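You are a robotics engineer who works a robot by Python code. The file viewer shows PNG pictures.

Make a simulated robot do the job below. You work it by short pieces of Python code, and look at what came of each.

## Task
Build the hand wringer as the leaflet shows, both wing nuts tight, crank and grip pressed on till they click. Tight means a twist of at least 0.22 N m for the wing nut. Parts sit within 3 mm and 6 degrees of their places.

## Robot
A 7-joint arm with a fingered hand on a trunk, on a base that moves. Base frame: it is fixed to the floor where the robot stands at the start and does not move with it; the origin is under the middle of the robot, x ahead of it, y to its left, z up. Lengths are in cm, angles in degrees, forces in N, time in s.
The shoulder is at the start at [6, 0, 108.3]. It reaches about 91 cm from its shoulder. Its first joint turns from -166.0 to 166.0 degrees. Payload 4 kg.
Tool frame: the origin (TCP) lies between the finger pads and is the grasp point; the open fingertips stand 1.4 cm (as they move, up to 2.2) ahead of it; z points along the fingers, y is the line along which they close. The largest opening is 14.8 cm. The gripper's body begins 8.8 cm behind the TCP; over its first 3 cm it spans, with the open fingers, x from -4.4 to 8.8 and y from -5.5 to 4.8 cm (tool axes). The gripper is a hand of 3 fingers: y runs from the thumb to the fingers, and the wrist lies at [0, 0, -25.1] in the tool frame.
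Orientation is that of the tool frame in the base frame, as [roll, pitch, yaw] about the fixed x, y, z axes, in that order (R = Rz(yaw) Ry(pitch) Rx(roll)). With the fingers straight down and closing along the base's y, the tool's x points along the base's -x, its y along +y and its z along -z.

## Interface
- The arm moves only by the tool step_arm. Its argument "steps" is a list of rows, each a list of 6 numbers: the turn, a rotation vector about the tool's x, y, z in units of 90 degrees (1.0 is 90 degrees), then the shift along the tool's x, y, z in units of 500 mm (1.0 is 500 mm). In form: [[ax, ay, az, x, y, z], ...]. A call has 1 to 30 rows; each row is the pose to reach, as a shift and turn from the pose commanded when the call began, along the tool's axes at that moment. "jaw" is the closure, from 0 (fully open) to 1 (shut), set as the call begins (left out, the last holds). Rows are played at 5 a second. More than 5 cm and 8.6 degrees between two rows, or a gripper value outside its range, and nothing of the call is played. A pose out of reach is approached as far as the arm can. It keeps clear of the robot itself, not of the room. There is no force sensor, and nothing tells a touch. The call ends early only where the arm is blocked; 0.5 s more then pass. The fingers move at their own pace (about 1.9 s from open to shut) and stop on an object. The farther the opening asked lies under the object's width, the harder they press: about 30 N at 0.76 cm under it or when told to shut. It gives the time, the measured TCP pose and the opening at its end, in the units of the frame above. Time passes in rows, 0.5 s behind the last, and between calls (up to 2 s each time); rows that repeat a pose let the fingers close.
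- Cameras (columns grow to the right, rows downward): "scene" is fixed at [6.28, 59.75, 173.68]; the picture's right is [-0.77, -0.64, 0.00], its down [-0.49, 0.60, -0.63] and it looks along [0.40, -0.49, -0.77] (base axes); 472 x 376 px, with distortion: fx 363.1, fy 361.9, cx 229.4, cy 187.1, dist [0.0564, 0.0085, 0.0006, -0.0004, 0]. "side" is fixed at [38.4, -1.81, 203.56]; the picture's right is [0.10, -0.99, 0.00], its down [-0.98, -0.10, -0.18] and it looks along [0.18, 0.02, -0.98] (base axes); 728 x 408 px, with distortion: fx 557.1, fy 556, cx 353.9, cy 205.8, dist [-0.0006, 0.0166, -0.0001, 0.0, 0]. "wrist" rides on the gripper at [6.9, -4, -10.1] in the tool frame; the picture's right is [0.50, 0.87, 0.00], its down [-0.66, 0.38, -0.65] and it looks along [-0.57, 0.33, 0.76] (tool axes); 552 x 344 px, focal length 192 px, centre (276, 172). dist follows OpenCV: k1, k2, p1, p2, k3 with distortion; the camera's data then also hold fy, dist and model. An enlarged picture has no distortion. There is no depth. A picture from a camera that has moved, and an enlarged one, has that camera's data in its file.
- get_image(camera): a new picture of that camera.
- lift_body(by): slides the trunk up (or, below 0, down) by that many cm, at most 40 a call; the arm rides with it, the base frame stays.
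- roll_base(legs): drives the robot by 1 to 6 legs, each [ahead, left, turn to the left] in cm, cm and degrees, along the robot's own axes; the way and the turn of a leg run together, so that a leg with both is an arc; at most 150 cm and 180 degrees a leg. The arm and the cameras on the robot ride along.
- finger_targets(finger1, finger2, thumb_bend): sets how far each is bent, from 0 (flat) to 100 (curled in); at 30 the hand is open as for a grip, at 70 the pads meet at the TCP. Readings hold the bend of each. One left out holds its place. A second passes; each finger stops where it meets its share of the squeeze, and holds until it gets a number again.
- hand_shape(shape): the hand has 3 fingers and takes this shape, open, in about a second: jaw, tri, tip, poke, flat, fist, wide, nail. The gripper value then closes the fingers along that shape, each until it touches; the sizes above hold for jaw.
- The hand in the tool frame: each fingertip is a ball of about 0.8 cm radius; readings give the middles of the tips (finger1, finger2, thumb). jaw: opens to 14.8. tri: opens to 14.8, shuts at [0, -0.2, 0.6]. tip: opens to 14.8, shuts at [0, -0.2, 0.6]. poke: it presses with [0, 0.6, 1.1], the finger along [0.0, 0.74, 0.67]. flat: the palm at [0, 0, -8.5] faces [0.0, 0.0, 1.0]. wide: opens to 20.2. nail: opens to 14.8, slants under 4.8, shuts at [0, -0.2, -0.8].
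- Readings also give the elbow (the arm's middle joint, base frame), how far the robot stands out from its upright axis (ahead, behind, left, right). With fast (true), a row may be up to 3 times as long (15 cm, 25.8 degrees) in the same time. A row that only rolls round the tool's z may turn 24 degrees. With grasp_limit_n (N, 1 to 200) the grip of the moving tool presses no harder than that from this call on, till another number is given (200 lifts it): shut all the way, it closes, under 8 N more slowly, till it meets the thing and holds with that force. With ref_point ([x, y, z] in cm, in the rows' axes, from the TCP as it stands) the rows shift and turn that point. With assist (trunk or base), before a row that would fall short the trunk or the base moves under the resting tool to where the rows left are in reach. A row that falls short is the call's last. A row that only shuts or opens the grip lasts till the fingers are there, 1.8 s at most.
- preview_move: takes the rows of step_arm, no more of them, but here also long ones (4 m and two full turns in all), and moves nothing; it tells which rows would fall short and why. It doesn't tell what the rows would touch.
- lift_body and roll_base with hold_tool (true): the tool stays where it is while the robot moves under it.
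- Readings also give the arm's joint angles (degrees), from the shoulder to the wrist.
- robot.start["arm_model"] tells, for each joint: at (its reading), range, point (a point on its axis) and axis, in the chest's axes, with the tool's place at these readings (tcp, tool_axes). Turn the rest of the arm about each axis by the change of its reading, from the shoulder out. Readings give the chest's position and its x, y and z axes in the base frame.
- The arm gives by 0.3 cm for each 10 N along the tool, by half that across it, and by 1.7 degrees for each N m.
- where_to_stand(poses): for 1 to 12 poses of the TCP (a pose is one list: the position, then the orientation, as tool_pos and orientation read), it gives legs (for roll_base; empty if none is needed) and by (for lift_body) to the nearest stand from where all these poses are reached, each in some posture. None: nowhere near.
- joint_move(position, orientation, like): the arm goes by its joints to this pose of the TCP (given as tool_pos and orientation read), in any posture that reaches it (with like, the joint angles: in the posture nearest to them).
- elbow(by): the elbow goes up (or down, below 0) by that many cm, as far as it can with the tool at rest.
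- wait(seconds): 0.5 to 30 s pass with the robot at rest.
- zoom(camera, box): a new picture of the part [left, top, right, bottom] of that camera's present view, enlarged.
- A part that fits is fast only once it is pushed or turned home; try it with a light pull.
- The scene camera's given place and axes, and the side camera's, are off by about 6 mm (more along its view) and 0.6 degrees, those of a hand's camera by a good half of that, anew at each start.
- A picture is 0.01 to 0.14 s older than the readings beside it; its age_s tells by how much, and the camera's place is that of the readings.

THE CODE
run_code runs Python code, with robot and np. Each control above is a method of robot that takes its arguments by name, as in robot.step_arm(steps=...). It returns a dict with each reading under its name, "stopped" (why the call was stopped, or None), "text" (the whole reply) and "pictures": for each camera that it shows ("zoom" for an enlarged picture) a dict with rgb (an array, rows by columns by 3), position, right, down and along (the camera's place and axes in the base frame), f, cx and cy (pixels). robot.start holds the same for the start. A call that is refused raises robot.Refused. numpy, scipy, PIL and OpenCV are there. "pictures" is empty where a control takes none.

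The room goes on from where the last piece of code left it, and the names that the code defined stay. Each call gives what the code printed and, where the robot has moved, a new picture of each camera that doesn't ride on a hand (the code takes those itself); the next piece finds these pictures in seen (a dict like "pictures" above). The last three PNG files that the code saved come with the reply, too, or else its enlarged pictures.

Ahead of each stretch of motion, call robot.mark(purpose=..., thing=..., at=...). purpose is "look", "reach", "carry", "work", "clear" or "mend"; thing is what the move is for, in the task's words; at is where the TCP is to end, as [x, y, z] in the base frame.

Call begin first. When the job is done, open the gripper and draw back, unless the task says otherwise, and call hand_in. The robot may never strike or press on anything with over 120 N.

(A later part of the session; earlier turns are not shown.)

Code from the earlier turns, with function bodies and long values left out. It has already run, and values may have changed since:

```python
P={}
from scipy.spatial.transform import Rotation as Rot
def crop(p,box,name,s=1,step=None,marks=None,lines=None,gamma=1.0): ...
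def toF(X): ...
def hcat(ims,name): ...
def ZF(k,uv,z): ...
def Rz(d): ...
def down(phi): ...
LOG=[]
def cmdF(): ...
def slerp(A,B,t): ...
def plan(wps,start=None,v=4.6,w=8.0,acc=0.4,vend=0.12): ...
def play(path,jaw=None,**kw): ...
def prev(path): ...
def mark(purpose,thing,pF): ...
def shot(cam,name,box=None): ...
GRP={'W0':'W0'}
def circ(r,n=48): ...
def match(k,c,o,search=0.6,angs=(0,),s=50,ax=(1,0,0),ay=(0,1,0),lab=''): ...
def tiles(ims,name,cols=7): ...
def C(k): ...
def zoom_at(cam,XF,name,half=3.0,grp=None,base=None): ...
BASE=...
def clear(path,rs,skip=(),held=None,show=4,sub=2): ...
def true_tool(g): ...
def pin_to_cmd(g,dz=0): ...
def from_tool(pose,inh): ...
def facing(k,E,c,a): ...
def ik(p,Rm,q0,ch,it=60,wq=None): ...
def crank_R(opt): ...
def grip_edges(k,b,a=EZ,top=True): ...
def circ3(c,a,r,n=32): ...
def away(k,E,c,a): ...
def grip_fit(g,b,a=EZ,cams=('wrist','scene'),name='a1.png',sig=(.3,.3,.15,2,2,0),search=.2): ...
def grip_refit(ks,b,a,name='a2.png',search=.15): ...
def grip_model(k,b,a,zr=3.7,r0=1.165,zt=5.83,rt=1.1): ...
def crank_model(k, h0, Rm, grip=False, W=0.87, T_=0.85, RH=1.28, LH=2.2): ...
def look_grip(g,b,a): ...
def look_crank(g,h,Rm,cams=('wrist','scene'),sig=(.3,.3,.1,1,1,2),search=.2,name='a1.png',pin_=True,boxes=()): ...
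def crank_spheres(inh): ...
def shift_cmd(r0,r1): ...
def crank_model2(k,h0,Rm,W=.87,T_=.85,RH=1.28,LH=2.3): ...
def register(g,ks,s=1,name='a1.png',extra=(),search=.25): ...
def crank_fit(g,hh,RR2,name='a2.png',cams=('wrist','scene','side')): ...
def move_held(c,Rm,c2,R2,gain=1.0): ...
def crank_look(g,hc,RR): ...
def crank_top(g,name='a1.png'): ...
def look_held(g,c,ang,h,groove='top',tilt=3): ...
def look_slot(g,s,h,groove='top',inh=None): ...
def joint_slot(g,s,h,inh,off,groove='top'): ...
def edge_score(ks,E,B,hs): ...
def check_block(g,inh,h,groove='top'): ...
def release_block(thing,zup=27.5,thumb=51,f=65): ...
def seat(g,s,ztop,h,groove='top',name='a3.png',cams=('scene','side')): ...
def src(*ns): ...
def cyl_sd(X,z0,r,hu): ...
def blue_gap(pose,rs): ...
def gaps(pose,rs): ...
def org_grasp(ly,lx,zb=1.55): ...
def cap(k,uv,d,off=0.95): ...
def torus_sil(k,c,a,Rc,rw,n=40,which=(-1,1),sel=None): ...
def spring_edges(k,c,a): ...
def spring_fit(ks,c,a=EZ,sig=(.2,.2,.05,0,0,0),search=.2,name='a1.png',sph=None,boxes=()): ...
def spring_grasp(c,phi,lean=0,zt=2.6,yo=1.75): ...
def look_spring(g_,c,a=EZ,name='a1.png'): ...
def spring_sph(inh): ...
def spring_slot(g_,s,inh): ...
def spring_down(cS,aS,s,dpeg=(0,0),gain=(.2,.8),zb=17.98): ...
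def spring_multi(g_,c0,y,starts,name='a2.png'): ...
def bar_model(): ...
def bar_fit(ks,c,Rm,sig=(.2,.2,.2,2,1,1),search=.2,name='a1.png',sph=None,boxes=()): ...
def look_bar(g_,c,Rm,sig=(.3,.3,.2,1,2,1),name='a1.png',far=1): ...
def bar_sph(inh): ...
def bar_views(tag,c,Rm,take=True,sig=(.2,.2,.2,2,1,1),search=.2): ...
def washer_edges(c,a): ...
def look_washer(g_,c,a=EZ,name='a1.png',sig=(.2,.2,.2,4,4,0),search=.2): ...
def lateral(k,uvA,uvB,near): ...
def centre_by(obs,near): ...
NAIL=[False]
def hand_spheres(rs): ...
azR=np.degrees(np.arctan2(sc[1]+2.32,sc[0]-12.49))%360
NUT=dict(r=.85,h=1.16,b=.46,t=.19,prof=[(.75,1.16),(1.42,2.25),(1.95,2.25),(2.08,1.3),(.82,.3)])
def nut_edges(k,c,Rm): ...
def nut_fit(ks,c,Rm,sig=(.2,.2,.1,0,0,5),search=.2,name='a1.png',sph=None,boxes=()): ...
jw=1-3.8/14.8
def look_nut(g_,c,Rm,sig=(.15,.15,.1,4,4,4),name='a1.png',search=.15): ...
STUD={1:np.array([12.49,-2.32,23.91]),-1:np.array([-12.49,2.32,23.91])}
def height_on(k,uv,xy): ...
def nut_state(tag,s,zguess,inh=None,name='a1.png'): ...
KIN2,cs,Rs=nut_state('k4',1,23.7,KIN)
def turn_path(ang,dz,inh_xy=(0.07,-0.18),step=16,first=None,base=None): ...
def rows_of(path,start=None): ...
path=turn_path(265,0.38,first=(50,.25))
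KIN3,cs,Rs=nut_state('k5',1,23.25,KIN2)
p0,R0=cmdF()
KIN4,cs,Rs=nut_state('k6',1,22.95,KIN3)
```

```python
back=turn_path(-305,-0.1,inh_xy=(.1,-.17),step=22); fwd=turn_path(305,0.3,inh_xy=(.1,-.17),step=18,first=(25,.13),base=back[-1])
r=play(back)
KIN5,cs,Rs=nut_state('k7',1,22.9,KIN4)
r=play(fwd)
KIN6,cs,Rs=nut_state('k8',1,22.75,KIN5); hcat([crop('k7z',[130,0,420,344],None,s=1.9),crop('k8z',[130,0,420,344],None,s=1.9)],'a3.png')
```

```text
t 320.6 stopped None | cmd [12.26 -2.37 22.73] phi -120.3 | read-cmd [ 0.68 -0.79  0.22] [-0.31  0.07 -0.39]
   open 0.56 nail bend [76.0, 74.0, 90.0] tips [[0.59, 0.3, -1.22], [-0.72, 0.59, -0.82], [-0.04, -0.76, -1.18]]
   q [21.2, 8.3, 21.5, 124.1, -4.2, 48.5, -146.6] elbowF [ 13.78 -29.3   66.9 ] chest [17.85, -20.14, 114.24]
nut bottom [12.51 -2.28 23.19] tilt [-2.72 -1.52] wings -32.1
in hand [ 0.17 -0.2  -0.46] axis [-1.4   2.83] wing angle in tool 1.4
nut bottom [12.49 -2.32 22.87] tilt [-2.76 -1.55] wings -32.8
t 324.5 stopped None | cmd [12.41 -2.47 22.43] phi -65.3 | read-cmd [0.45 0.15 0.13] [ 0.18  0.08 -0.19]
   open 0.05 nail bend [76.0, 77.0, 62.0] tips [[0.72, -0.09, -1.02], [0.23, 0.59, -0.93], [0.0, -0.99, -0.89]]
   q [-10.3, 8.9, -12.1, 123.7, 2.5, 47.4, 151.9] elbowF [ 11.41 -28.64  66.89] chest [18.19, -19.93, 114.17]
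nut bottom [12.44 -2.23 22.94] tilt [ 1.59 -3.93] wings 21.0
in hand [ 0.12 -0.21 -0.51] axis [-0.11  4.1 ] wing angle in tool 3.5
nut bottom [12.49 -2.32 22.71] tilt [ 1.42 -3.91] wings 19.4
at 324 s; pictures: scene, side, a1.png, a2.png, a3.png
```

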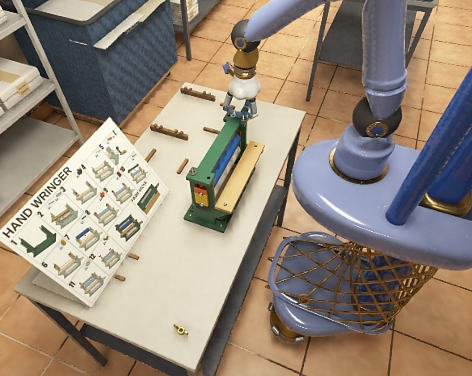

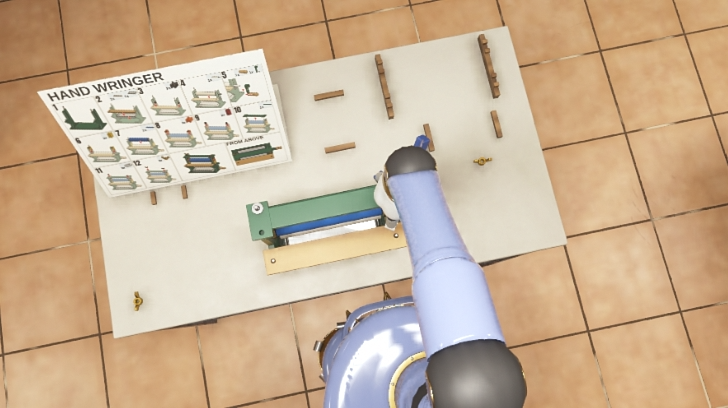

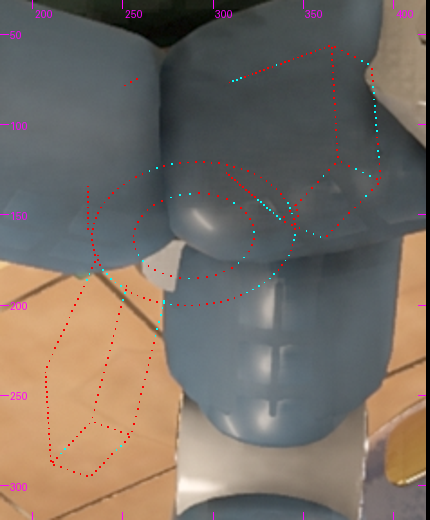

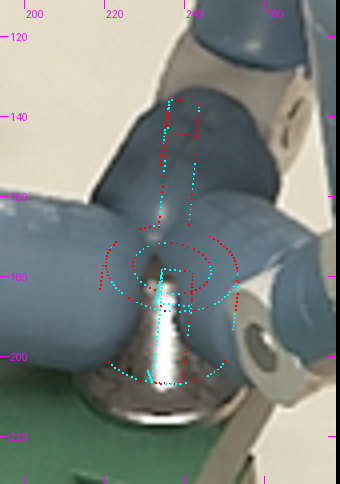

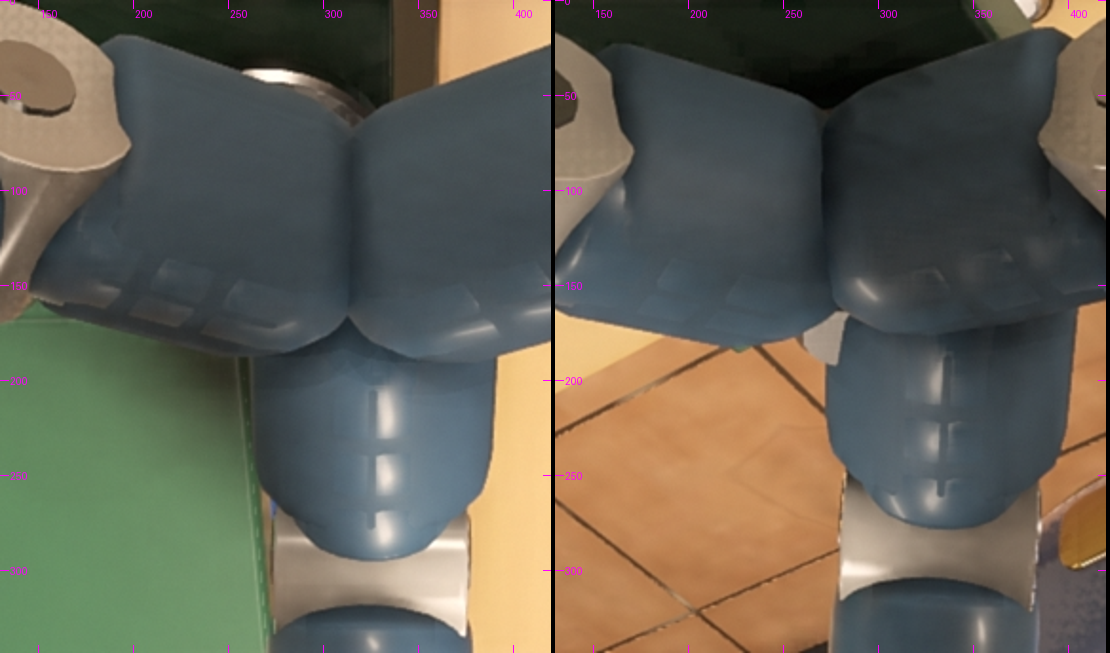

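```python
shot('side','m1s'); X=ZF('m1s',(482,161),1.0); print(X)
for cam in('side','scene'): zoom_at(cam,X,'m1'+cam,half=3,base=BASE[cam])
hcat([crop('m1side',[264,104,464,304],None,s=3.3),crop('m1scene',[156,108,316,268],None,s=4.1)],'a1.png')
zoom_at('scene',[0,0,18],'m1all',half=19,base=BASE['scene']); crop('m1all',[0,0,472,376],'a2.png',s=2.2)
for t,c0,c1,r_ in LOG[-6:]: print(t,r_['bend'],r_['fingertips'],r_['opening'])
```

```text
[36.48  7.15  1.  ]
310.4 [72.0, 73.0, 59.0] [[1.18, 0.63, -0.88], [-0.98, 0.51, -0.82], [0.08, -1.52, -0.74]] 1.29
311.7 [72.0, 73.0, 59.0] [[1.18, 0.63, -0.88], [-0.98, 0.51, -0.82], [-0.04, -1.66, -0.9]] 1.33
315.9 [72.0, 73.0, 59.0] [[1.27, 0.69, -0.78], [-0.98, 0.51, -0.82], [-0.04, -1.66, -0.9]] 1.28
317.0 [72.0, 73.0, 59.0] [[1.19, 0.68, -0.93], [-0.98, 0.51, -0.82], [-0.04, -1.66, -0.9]] 1.33
320.6 [76.0, 74.0, 90.0] [[0.59, 0.3, -1.22], [-0.72, 0.59, -0.82], [-0.04, -0.76, -1.18]] 0.56
324.5 [76.0, 77.0, 62.0] [[0.72, -0.09, -1.02], [0.23, 0.59, -0.93], [0.0, -0.99, -0.89]] 0.05
at 324 s; pictures: a1.png, a2.png
```

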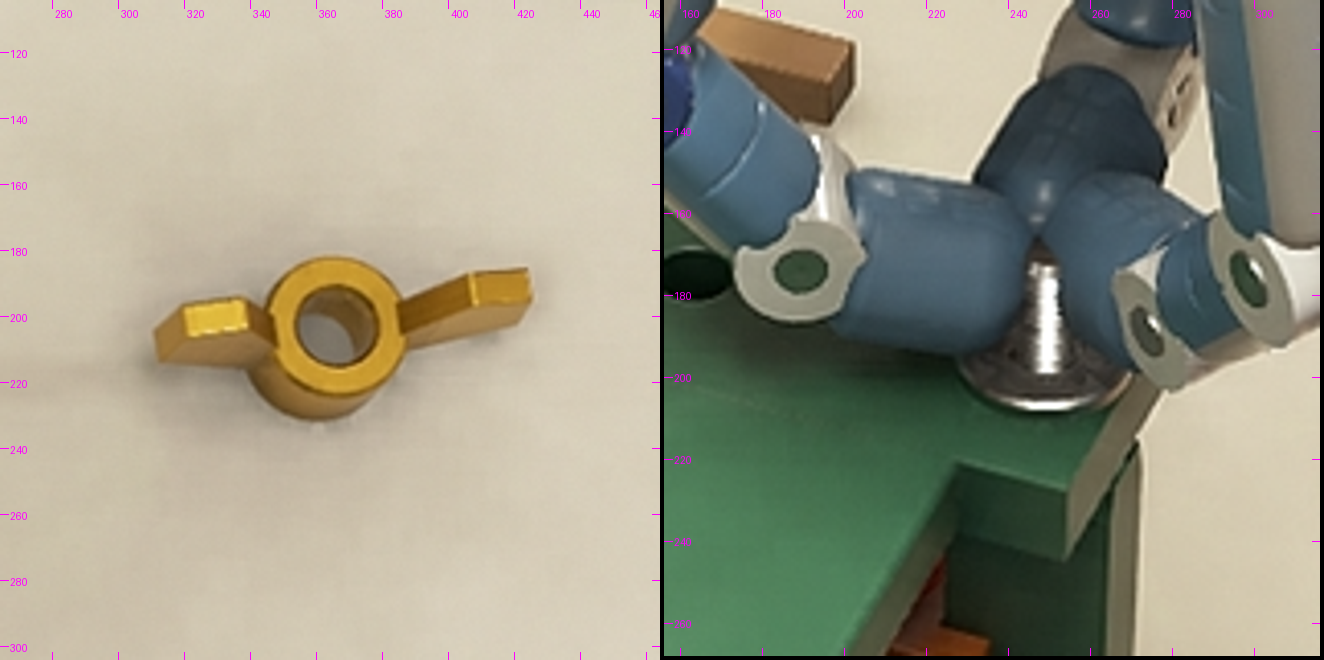

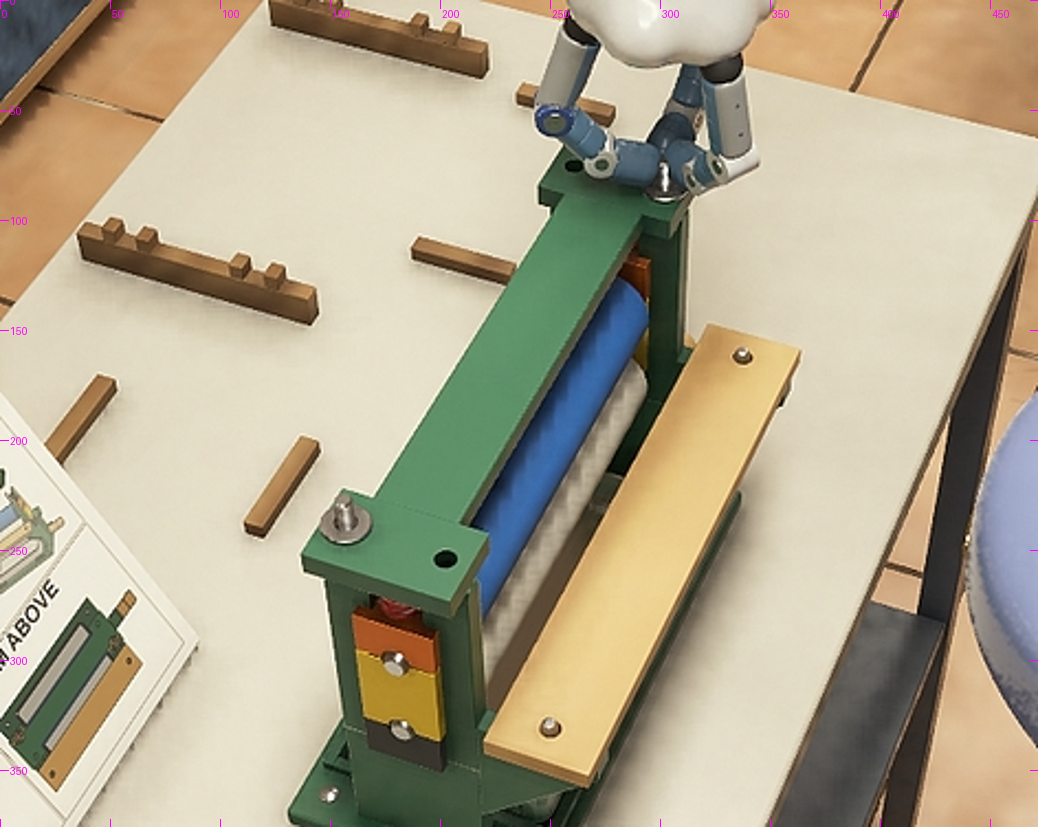

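```python
cB_,RB_=nut_fit(['m1side'],[36.5,7.15,0],Rz(-3),sig=(.2,.2,.02,0,0,8),name='a2.png',search=.25)
p0,R0=cmdF(); wa=np.degrees(np.arctan2(RB_[1,0],RB_[0,0])); Rg=down(wa+90); pre=np.array([cB_[0]-.2,cB_[1],3.6])
mark('mend','right wing nut',[cB_[0],cB_[1],0.1])
r=play([(p0,R0)]*4+plan([dict(p=p0+[0,0,3.6],v=1.4)],vend=.4),jaw=jw,grasp_limit_n=10)
zoom_at('scene',[12.49,-2.32,22.8],'m2c',half=3,base=BASE['scene']); crop('m2c',[160,110,310,260],'a3.png',s=4.6)
p0,R0=cmdF()
w=[dict(p=[25,2,26.5],R=slerp(R0,Rg,.42),b=6),dict(p=pre+[-.5,0,6],R=Rg,b=3),dict(p=pre,v=2.5)]
path=plan(w); clear(path,2.7,show=4); r=play(path)
shot('wrist','k9'); GRP['k9']='k9'; pin_to_cmd('k9'); zoom_at('wrist',cB_+[0,0,1],'k9z',half=3,grp='k9',base=P['k9'])
c,Rn=nut_fit(['k9z'],cB_+[-.2,0,0],RB_,sig=(.2,.2,.08,0,0,2),search=.2)
```

```text
nut bottom [36.55  7.17  0.  ] tilt [0. 0.] wings -5.5
t 327.5 stopped None | cmd [12.41 -2.47 26.03] phi -65.3 | read-cmd [-0.13  0.08  0.11] [ 0.22 -0.23 -0.09]
   open 3.9 nail bend [64.0, 64.0, 53.0] tips [[2.27, 1.27, -0.85], [-2.34, 1.43, -0.74], [-0.04, -2.72, -0.79]]
   q [-11.2, 5.1, -12.0, 121.0, 1.1, 53.8, 153.8] elbowF [ 11.57 -30.94  67.34] chest [18.09, -19.72, 114.14]
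clear: [('studR', (2.79, 'f2', 1)), ('table', (3.87, 'f1', 22)), ('barR', (4.11, 'th', 0)), ('barW', (4.2, 'th', 0))] | max wrist dist 51.1
t 332.6 stopped None | cmd [36.35  7.17  3.6 ] phi 84.5 | read-cmd [ 0.09 -0.07 -0.04] [-0.1   0.01  0.17]
   open 3.9 nail bend [64.0, 64.0, 53.0] tips [[2.27, 1.27, -0.85], [-2.34, 1.43, -0.74], [-0.04, -2.72, -0.79]]
   q [33.5, 51.3, 7.3, 91.9, -9.5, 37.4, -16.3] elbowF [ 27.38 -13.44  52.26] chest [18.09, -19.73, 114.16]
nut bottom [36.46  7.25  0.02] tilt [0. 0.] wings -5.4
at 333 s; pictures: scene, side, a2.png, a3.png, a1.png
```

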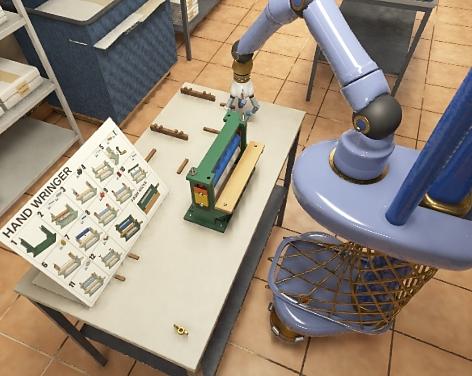

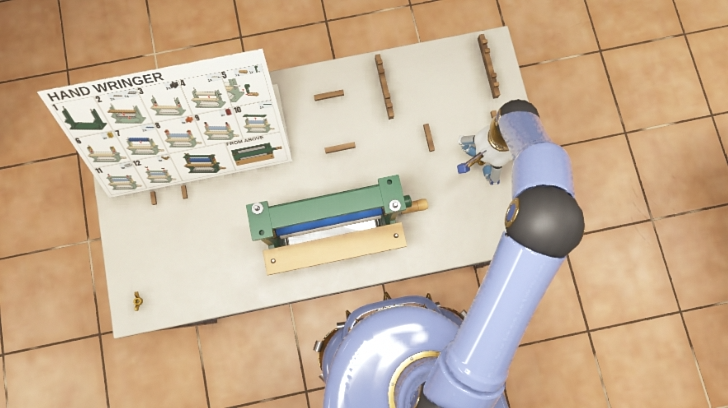

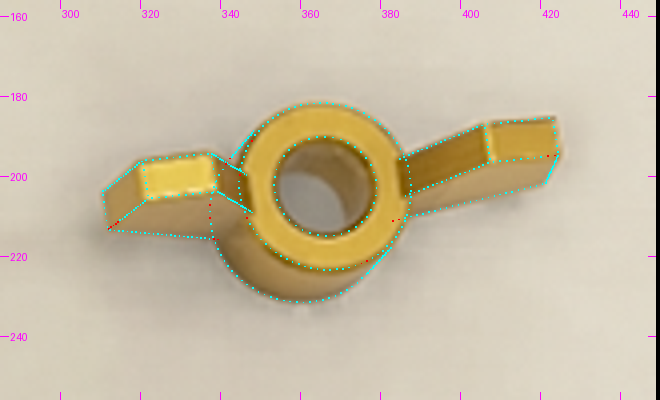

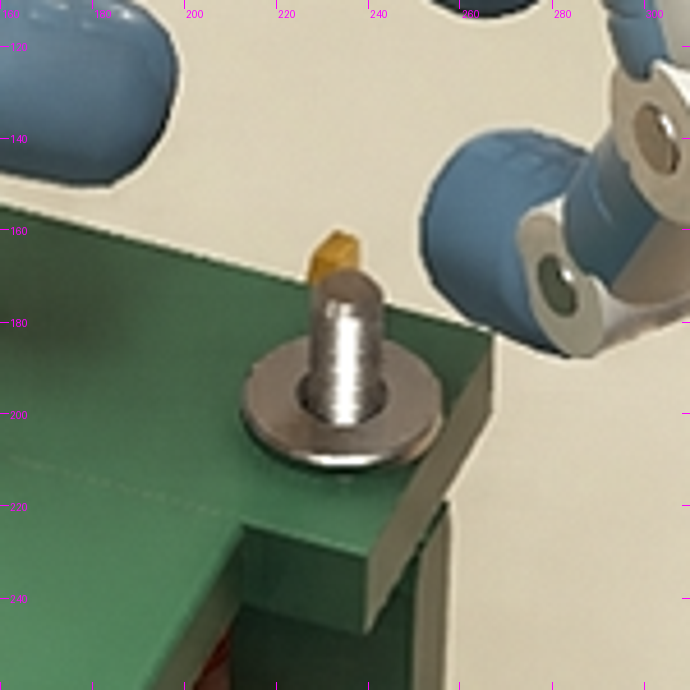

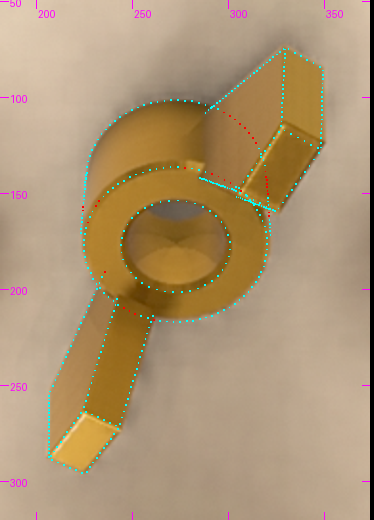

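```python
jg=1-1.22/14.8; g=np.array([c[0],c[1],0.08])+Rg[:,1]*.12
r=play(plan([dict(p=g+[0,0,2.4],R=Rg,v=1.2,b=.3),dict(p=g+[0,0,.6],v=1.1,b=.2),dict(p=g,v=.5)]))
r=play([cmdF()],jaw=jg,grasp_limit_n=8)
KIN=look_nut('k10',c,Rn); crop('k10z',[0,0,552,344],'a2.png',s=2)
```

```text
t 333.6 stopped None | cmd [36.47  7.37  0.08] phi 84.5 | read-cmd [ 0.14 -0.04  0.01] [-0.2   0.02  0.07]
   open 3.9 nail bend [64.0, 64.0, 53.0] tips [[2.27, 1.27, -0.85], [-2.34, 1.43, -0.74], [-0.04, -2.72, -0.79]]
   q [33.1, 56.1, 6.6, 90.0, -9.9, 34.5, -16.0] elbowF [ 28.14 -12.16  49.64] chest [18.11, -19.74, 114.16]
t 334.7 stopped None | cmd [36.47  7.37  0.08] phi 84.5 | read-cmd [ 0.11 -0.07  0.06] [-0.1   0.01  0.17]
   open 1.54 nail bend [71.0, 71.0, 59.0] tips [[1.31, 0.8, -0.74], [-1.33, 0.79, -0.8], [-0.01, -1.67, -0.8]]
   q [33.1, 56.0, 6.6, 90.1, -9.9, 34.5, -16.0] elbowF [ 28.14 -12.16  49.64] chest [18.09, -19.73, 114.16]
nut bottom [36.43  7.22  0.03] tilt [1.11 0.84] wings -5.2
in hand [ 0.02 -0.15  0.05] axis [-1.09  0.97] wing angle in tool 180.0
at 335 s; pictures: scene, side, a1.png, a2.png
```

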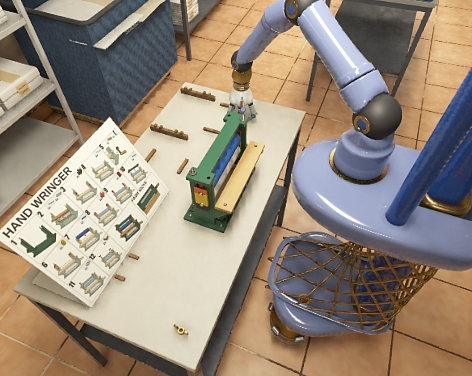

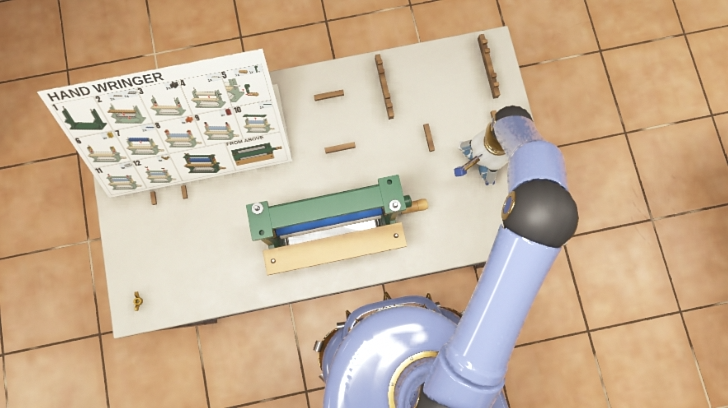

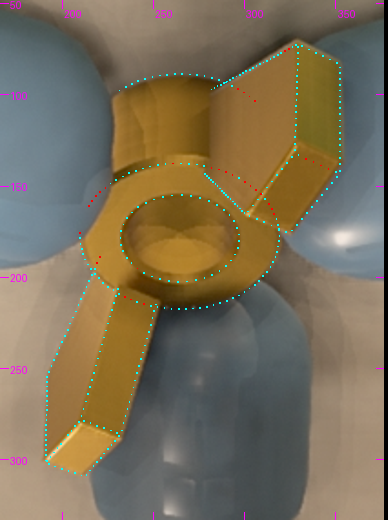

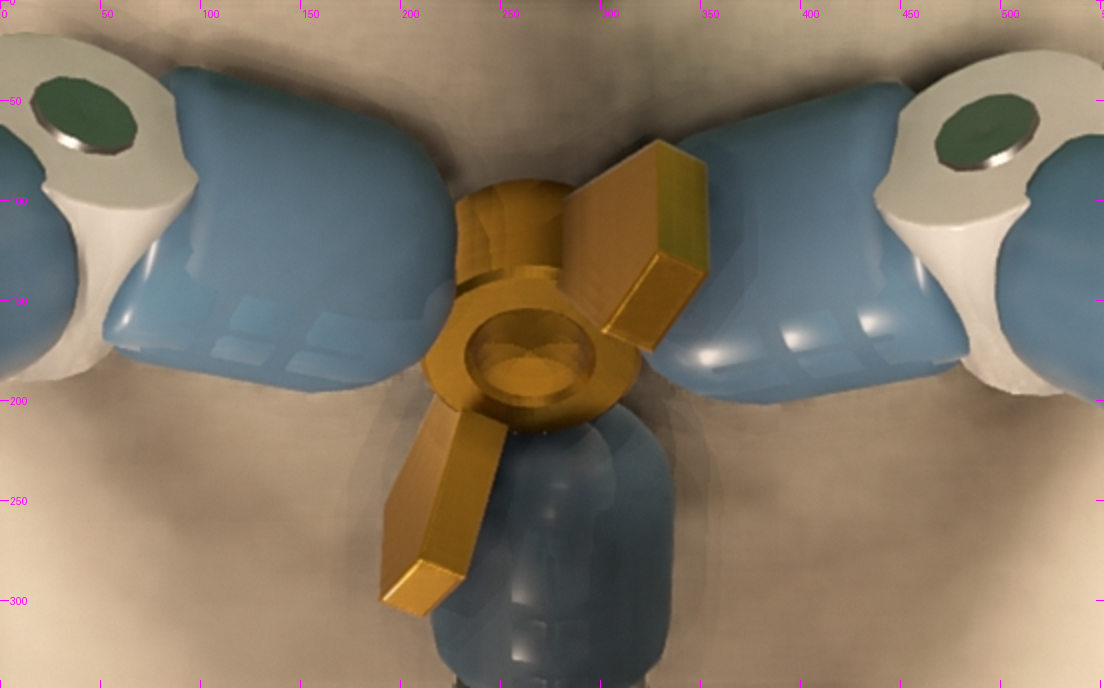

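```python
p0,R0=cmdF(); mark('carry','right wing nut',STUD[1]-[0,0,1])
r=play([(p0,R0)]+[(p0+[0,0,z],R0) for z in(.3,1.0,1.7,2.2)])
KIN=look_nut('k11',*from_tool(cmdF(),KIN))
```

```text
t 336.2 stopped None | cmd [36.47  7.37  2.28] phi 84.5 | read-cmd [0.23 0.11 0.13] [-0.1   0.01  0.17]
   open 1.5 nail bend [73.0, 72.0, 59.0] tips [[1.11, 0.69, -0.9], [-1.27, 0.65, -0.95], [0.0, -1.64, -0.91]]
   q [33.3, 53.1, 6.9, 91.1, -9.6, 36.3, -16.3] elbowF [ 27.68 -12.84  51.11] chest [18.1, -19.73, 114.16]
nut bottom [36.46  7.23  2.3 ] tilt [0.88 0.75] wings -5.3
in hand [-0.01 -0.14 -0.02] axis [-0.93  0.94] wing angle in tool 180.0
at 336 s; pictures: scene, side, a1.png
```

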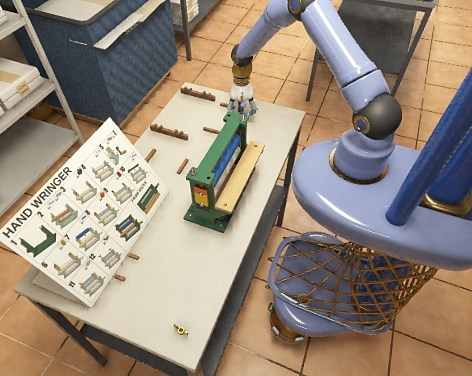

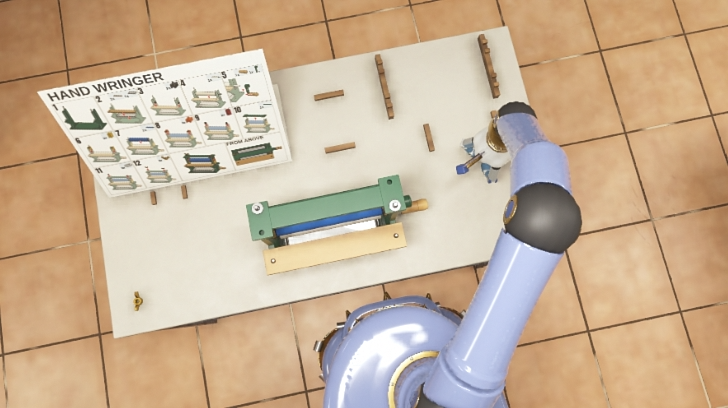

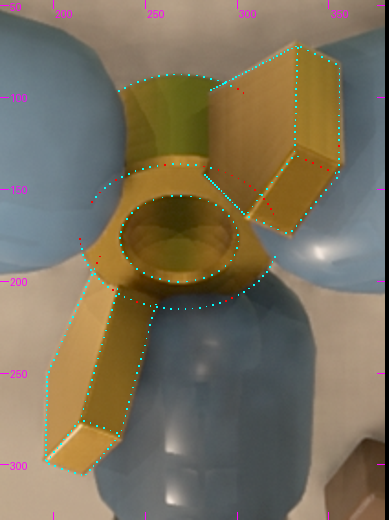

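```python
p0,R0=cmdF(); Re=down(azR+3); pe=STUD[1]+[-.1,0.03,.5]-Re@KIN[0]
w=[dict(p=p0+[0,0,2],v=1.8,b=1.5),dict(p=[27,3,25],R=slerp(R0,Re,.65),b=6),dict(p=pe+[2,.5,3],R=Re,b=2),dict(p=pe+[0,0,1.2],v=2,b=.6),dict(p=pe,v=.8)]
path=plan(w,acc=.3); clear(path[:-2],1.6,show=3); r=play(path)
KIN=look_nut('k12',*from_tool(cmdF(),KIN),sig=(.1,.1,.1,3,3,3))
zoom_at('wrist',STUD[1]-[0,0,.2],'k12y',half=3,grp='k12',base=P['k12']); zoom_at('scene',STUD[1]+[0,0,.3],'k12c',half=3,base=BASE['scene'])
crop('k12y',[190,60,360,290],'a2.png',s=4); crop('k12c',[185,130,285,240],'a3.png',s=8)
```

```text
clear: [('studR', (2.8, 'f2', 16)), ('table', (3.95, 'f1', 0)), ('barR', (4.46, 'f2', 16))] | max wrist dist 51.2
t 340.5 stopped None | cmd [12.26 -2.35 24.39] phi -157.3 | read-cmd [ 0.06 -0.12 -0.02] [-0.05 -0.13  0.31]
   open 1.5 nail bend [73.0, 73.0, 59.0] tips [[1.11, 0.69, -0.9], [-1.09, 0.6, -0.88], [0.0, -1.64, -0.91]]
   q [46.0, 10.3, 49.8, 122.2, -10.2, 51.5, -103.3] elbowF [ 16.2  -29.61  66.65] chest [18.09, -19.72, 114.18]
nut bottom [12.43 -2.29 24.44] tilt [-2.15 -0.16] wings 112.5
in hand [ 0.01 -0.18 -0.05] axis [-0.6   1.99] wing angle in tool -179.6
at 340 s; pictures: scene, side, a1.png, a2.png, a3.png
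```

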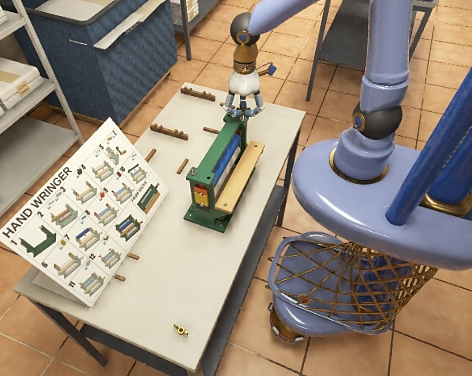

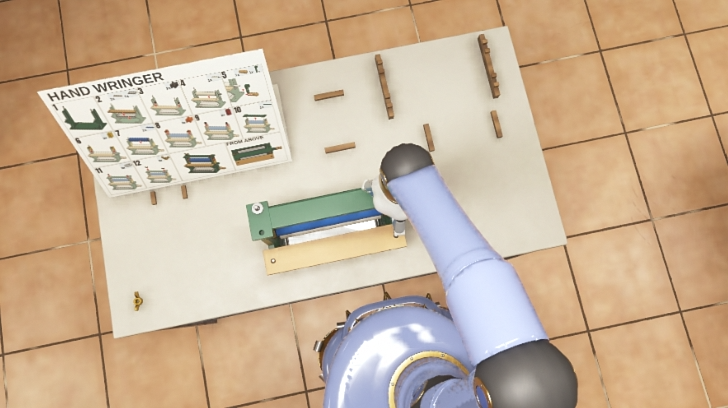

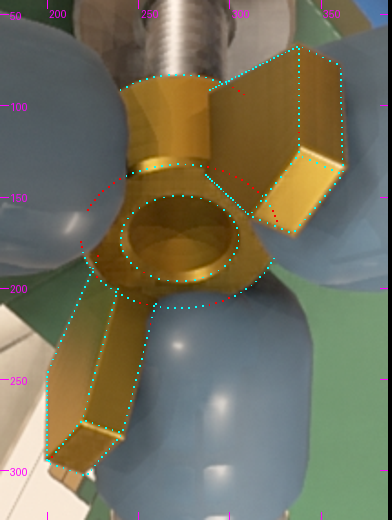

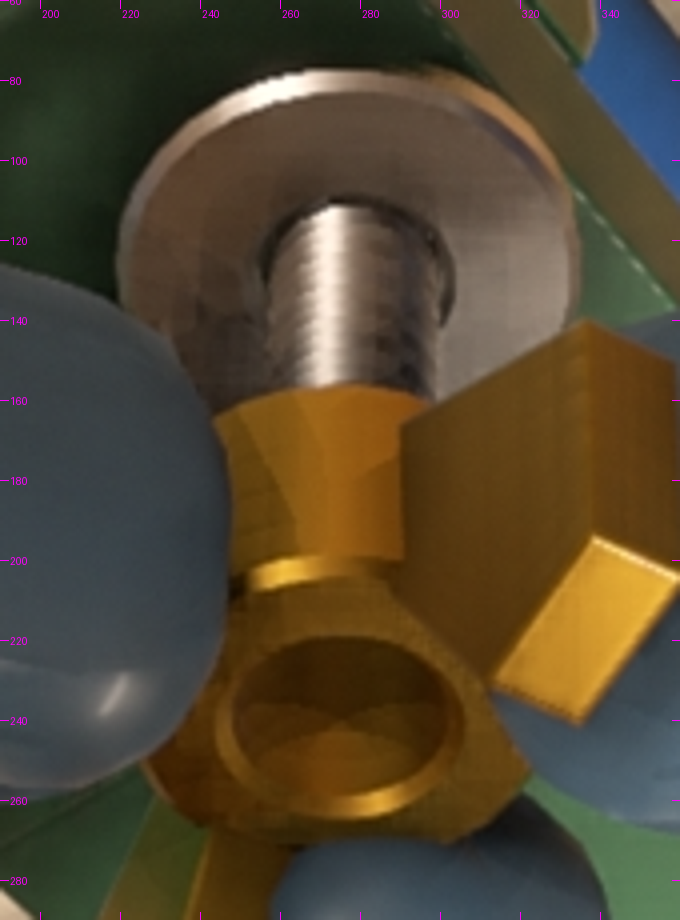

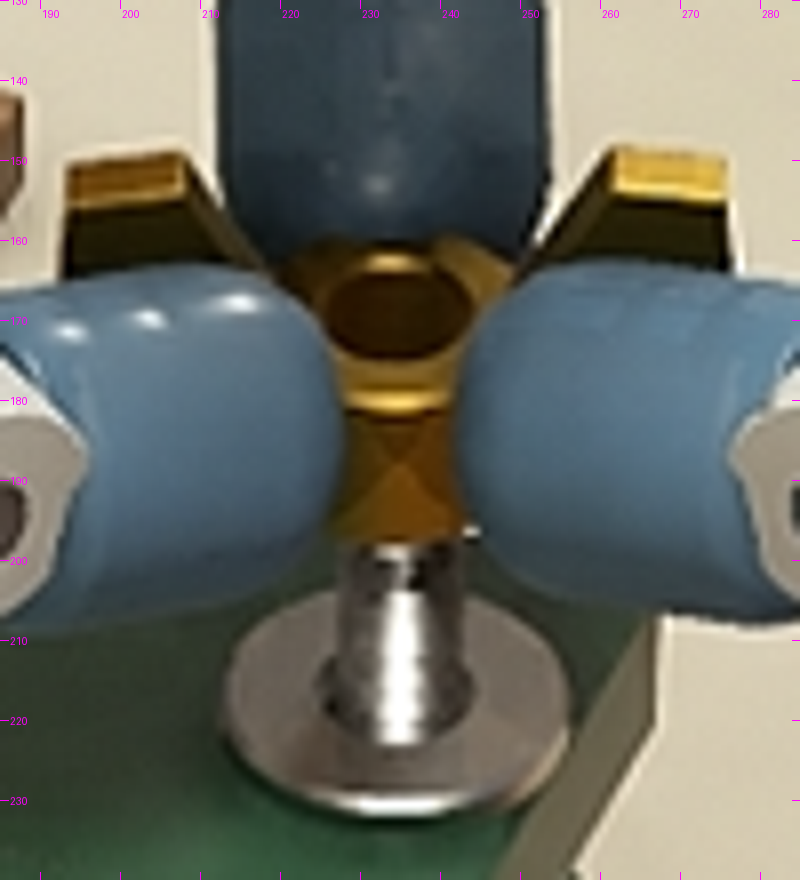

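```python
d=centre_by([('k12y',(275,241),(277.5,145)),('k12c',(234.8,169),(235.0,208))],STUD[1]+[0,0,.4]); zb=height_on('k12c',(234.8,169),STUD[1][:2]-d)-1.16; print(d,zb)
p0,R0=cmdF(); p1=p0+[d[0]-.02,d[1],0]
r=play(plan([dict(p=p1-[0,0,.2],v=.2,b=.05),dict(p=p1-[0,0,1.1],v=.35,b=.05),dict(p=p1-[0,0,zb-22.82],v=.2)]))
KIN2,cs,Rs=nut_state('k13',1,22.9,KIN)
```

```text
[np.float64(-0.012), np.float64(0.065)]
[ 0.05 -0.05] 24.233707169270783
t 341.9 stopped None | cmd [12.29 -2.4  22.97] phi -157.3 | read-cmd [ 0.03 -0.02  0.12] [ 0.   -0.   -0.09]
   open 1.44 nail bend [72.0, 73.0, 58.0] tips [[1.21, 0.61, -0.89], [-1.09, 0.6, -0.88], [0.0, -1.64, -0.91]]
   q [45.0, 11.9, 49.0, 123.4, -11.9, 49.4, -101.6] elbowF [ 16.54 -29.    66.68] chest [18.07, -19.73, 114.19]
nut bottom [12.48 -2.34 22.97] tilt [-0.76  0.18] wings 113.2
in hand [ 0.02 -0.2  -0.  ] axis [-0.34  0.66] wing angle in tool 179.6
nut bottom [12.5  -2.34 22.92] tilt [-0.68  0.09] wings 112.8
at 342 s; pictures: scene, side, a1.png, a2.png
```

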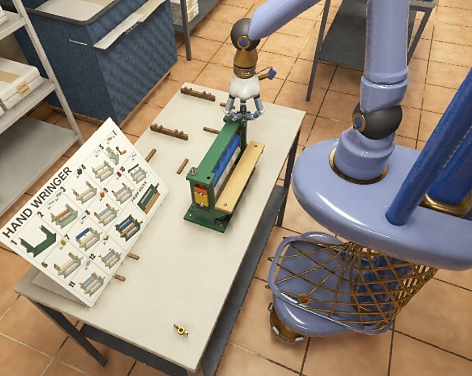

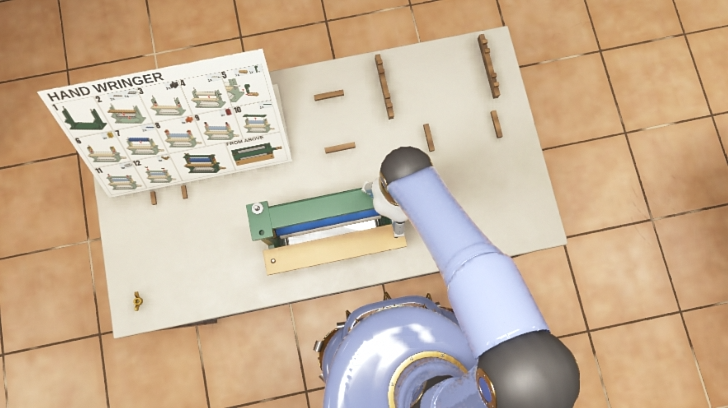

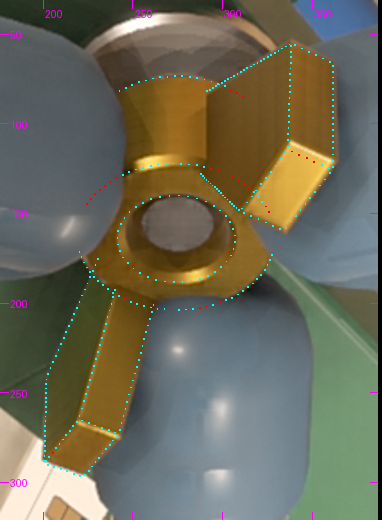

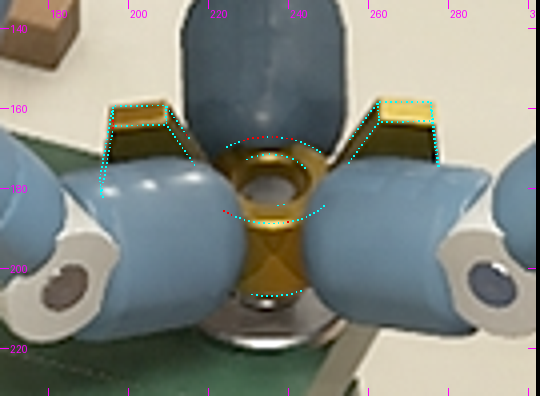

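```python
def stud_depth(tag,inh,name=None):
    """height of the stud's top under the hub's top, from the wrist picture"""
    c,Rn=from_tool(true_tool(tag),inh); a=Rn[:,2]; top_=c+a*NUT['h']; k=tag+'d'
    zoom_at('wrist',top_,k,half=1.0,grp=tag,base=P[tag]); e1=Rn[:,0]; e2=Rn[:,1]
    mb=match(k,top_,circ(.47),search=.12,ax=e1,ay=e2,s=120,lab='bore'); ms=match(k,top_,circ(.30),search=.55,ax=e1,ay=e2,s=120,lab='stud')
    o=toF(C(k)['position']); v=o-top_; vz=v@a; vh=v-a*vz; d=(ms['c']-mb['c']); dep=(d@vh)/(vh@vh)*vz
    if name: tiles([mb['im'],ms['im']],name)
    print('stud top below hub top %.3f'%dep,'sideways %.3f'%np.linalg.norm(d-vh*(d@vh)/(vh@vh))); return dep
dep0=stud_depth('k13',KIN2)
path=turn_path(130,0.18,inh_xy=(.02,-.19),step=13,first=(25,.1)); mark('work','right wing nut',path[-1][0]); r=play(path)
KIN3=look_nut('k14',*from_tool(cmdF(),KIN2),sig=(.1,.1,.15,3,3,4)); dep1=stud_depth('k14',KIN3,'a2.png')
```

```text
stud top below hub top 0.194 sideways 0.028
t 344.5 stopped None | cmd [12.55 -2.17 22.79] phi 72.7 | read-cmd [0.08 0.07 0.06] [ 0.35 -0.21 -0.09]
   open 1.52 nail bend [73.0, 73.0, 58.0] tips [[1.11, 0.47, -0.99], [-1.15, 0.69, -0.93], [0.0, -1.64, -0.91]]
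   q [25.6, 9.5, 26.9, 123.1, -5.8, 48.2, 22.1] elbowF [ 14.01 -28.73  66.89] chest [18.1, -19.72, 114.18]
nut bottom [12.51 -2.39 22.91] tilt [-0.17  0.57] wings -11.4
in hand [-0.03 -0.22 -0.12] axis [0.32 0.79] wing angle in tool 174.1
stud top below hub top 0.137 sideways 0.026
at 345 s; pictures: scene, side, a1.png, a2.png
```

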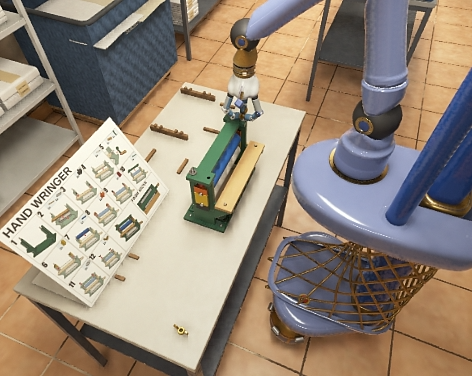

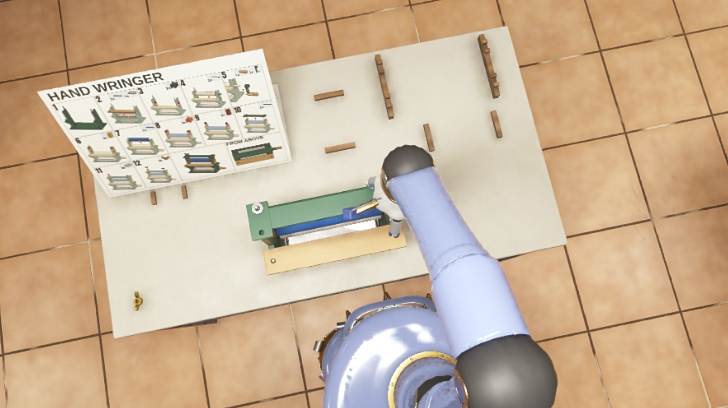

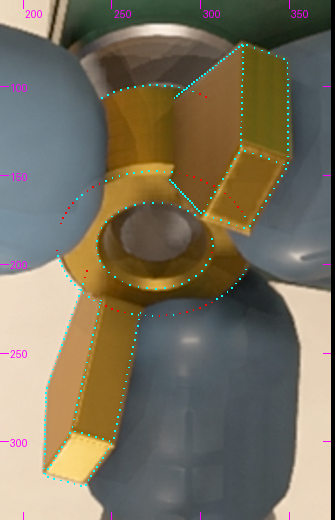

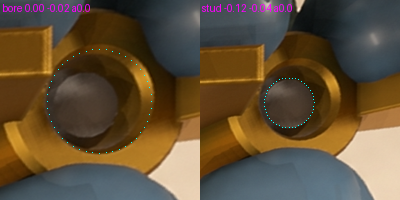

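```python
path=turn_path(135,0.0,inh_xy=(.0,-.2),step=14); r=play(path)
KIN4=look_nut('k15',*from_tool(cmdF(),KIN3),sig=(.1,.1,.15,3,3,4)); dep2=stud_depth('k15',KIN4,'a2.png')
zoom_at('scene',[12.49,-2.32,23.2],'k15c',half=3,base=BASE['scene']); crop('k15c',[175,130,295,250],'a3.png',s=5.5)
```

```text
t 347.1 stopped None | cmd [12.58 -2.54 22.79] phi -62.3 | read-cmd [ 0.22  0.02 -0.04] [ 0.05 -0.09 -0.19]
   open 1.51 nail bend [73.0, 72.0, 58.0] tips [[1.12, 0.59, -0.83], [-1.16, 0.68, -0.92], [0.0, -1.64, -0.91]]
   q [9.5, 8.3, 9.3, 123.7, -2.0, 48.1, 153.5] elbowF [ 12.73 -29.31  66.96] chest [18.1, -19.75, 114.18]
nut bottom [12.47 -2.36 22.93] tilt [-0.24 -0.82] wings -150.3
in hand [-0.02 -0.21 -0.14] axis [-0.41  0.72] wing angle in tool 177.8
stud top below hub top 0.088 sideways 0.022
at 347 s; pictures: scene, side, a1.png, a2.png, a3.png
```

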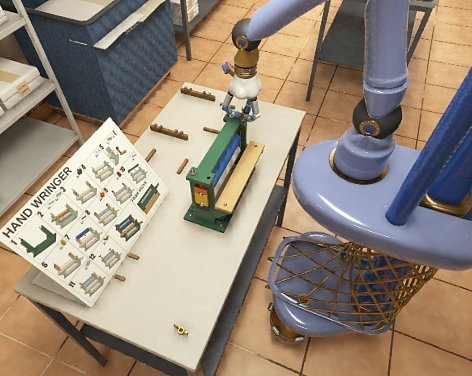

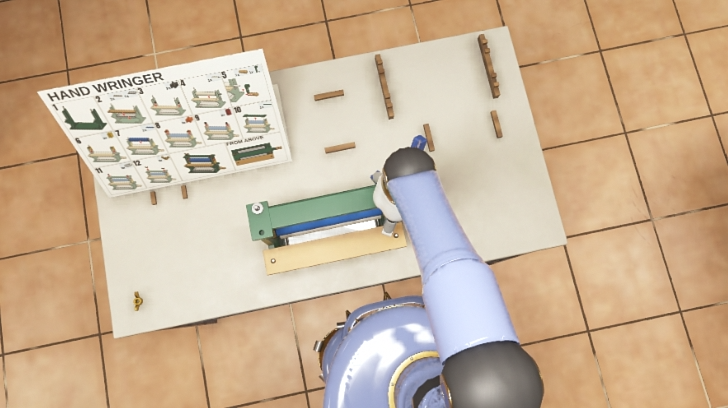

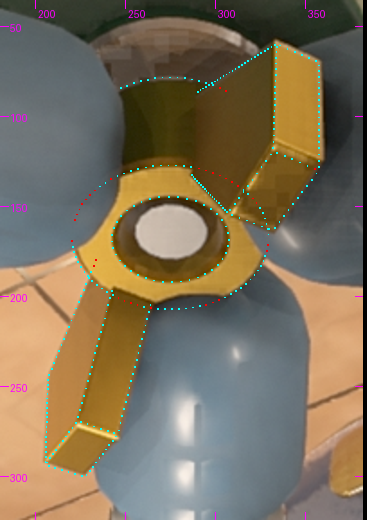

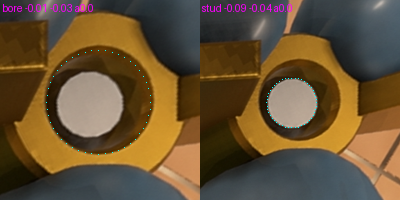

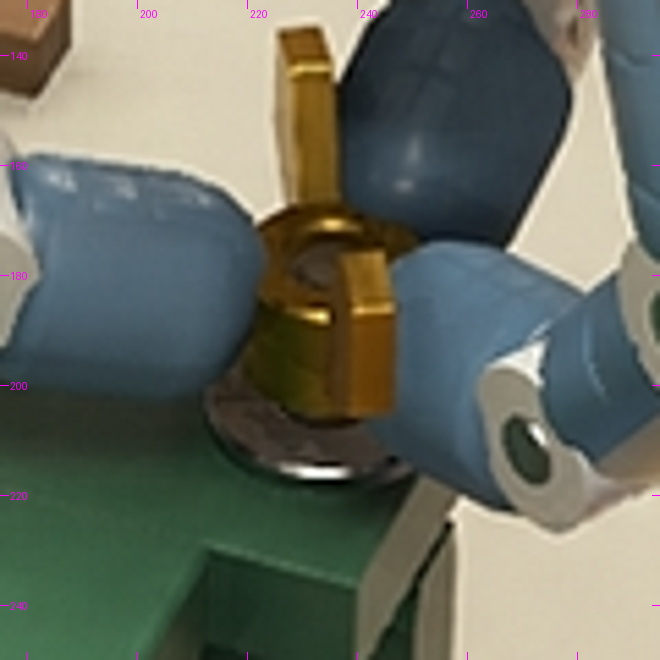

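```python
def thumb_pose(ax,theta,rho,zmid,phi,tip=(0,-5.3,0.6)):
    Rm=down(phi); t=np.radians(theta); return (np.array([ax[0]+rho*np.cos(t),ax[1]+rho*np.sin(t),zmid])-Rm@np.array(tip),Rm)
def circle(ax,th0,ang,z0,z1,phi0,phi1,rho=2.15,step=30,tip=(0,-5.3,0.6),ramp=True):
    n=int(np.ceil(ang/step))+(1 if ramp else 0); wts=np.ones(n)
    if ramp: wts[0]=wts[-1]=.5
    s=np.cumsum(wts)/wts.sum(); return [thumb_pose(ax,th0-ang*t,rho,z0+(z1-z0)*t,phi0+(phi1-phi0)*t,tip) for t in s]
AXR=np.array([12.45,-2.35]); p0,R0=cmdF()
NAIL[0]=False
st=thumb_pose(AXR,112,2.15,22.84+1.4,-45)
app=plan([dict(p=st[0]+[0,0,1.9],R=st[1],v=1.0,b=.3),dict(p=st[0],v=.9)],start=(p0+[0,0,3.9],R0),w=5)
circ1=circle(AXR,112,720+48,22.84+1.4,22.56+1.4,-45,0)
clear(app+circ1,5.3,skip=('studR',),show=4); print(len(app),len(circ1))
r=play([(p0,R0)]*3+plan([dict(p=p0+[0,0,3.9],v=1.5)],vend=.4),jaw=1-4.4/14.8,grasp_limit_n=40)
r=play([app[0]]+app,jaw=1-9.0/14.8)
shot('wrist','k16'); zoom_at('scene',[12.49,-2.32,23.5],'k16c',half=4,base=BASE['scene']); crop('k16',[0,0,552,344],'a1.png',s=2); crop('k16c',[150,100,320,270],'a2.png',s=4)
```

```text
clear: [('barR', (0.94, 'th', 34)), ('barW', (0.97, 'th', 30)), ('postFR', (2.23, 'th', 34)), ('sprR', (2.34, 'th', 34))] | max wrist dist 40.8
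8 27
t 349.6 stopped None | cmd [12.58 -2.54 26.69] phi -62.3 | read-cmd [ 0.12 -0.01  0.01] [ 0.05 -0.09 -0.09]
   open 4.26 nail bend [62.0, 62.0, 51.0] tips [[2.64, 1.49, -0.78], [-2.52, 1.52, -0.79], [0.06, -3.06, -0.84]]
   q [9.4, 4.5, 9.2, 120.4, -1.0, 55.0, 152.5] elbowF [ 12.54 -31.31  67.38] chest [18.09, -19.72, 114.18]
t 351.7 stopped None | cmd [15.39 -4.1  24.84] phi -45.0 | read-cmd [ 0.15  0.11 -0.15] [ 0.07  0.07 -0.43]
   open 8.88 nail bend [46.0, 46.0, 46.0] tips [[4.63, 2.71, 0.59], [-4.52, 2.59, 0.5], [0.08, -5.29, 0.62]]
   q [12.7, 4.1, 7.3, 124.8, -0.6, 51.0, 130.1] elbowF [ 13.02 -31.38  67.39] chest [18.09, -19.73, 114.18]
at 352 s; pictures: scene, side, a1.png, a2.png
```

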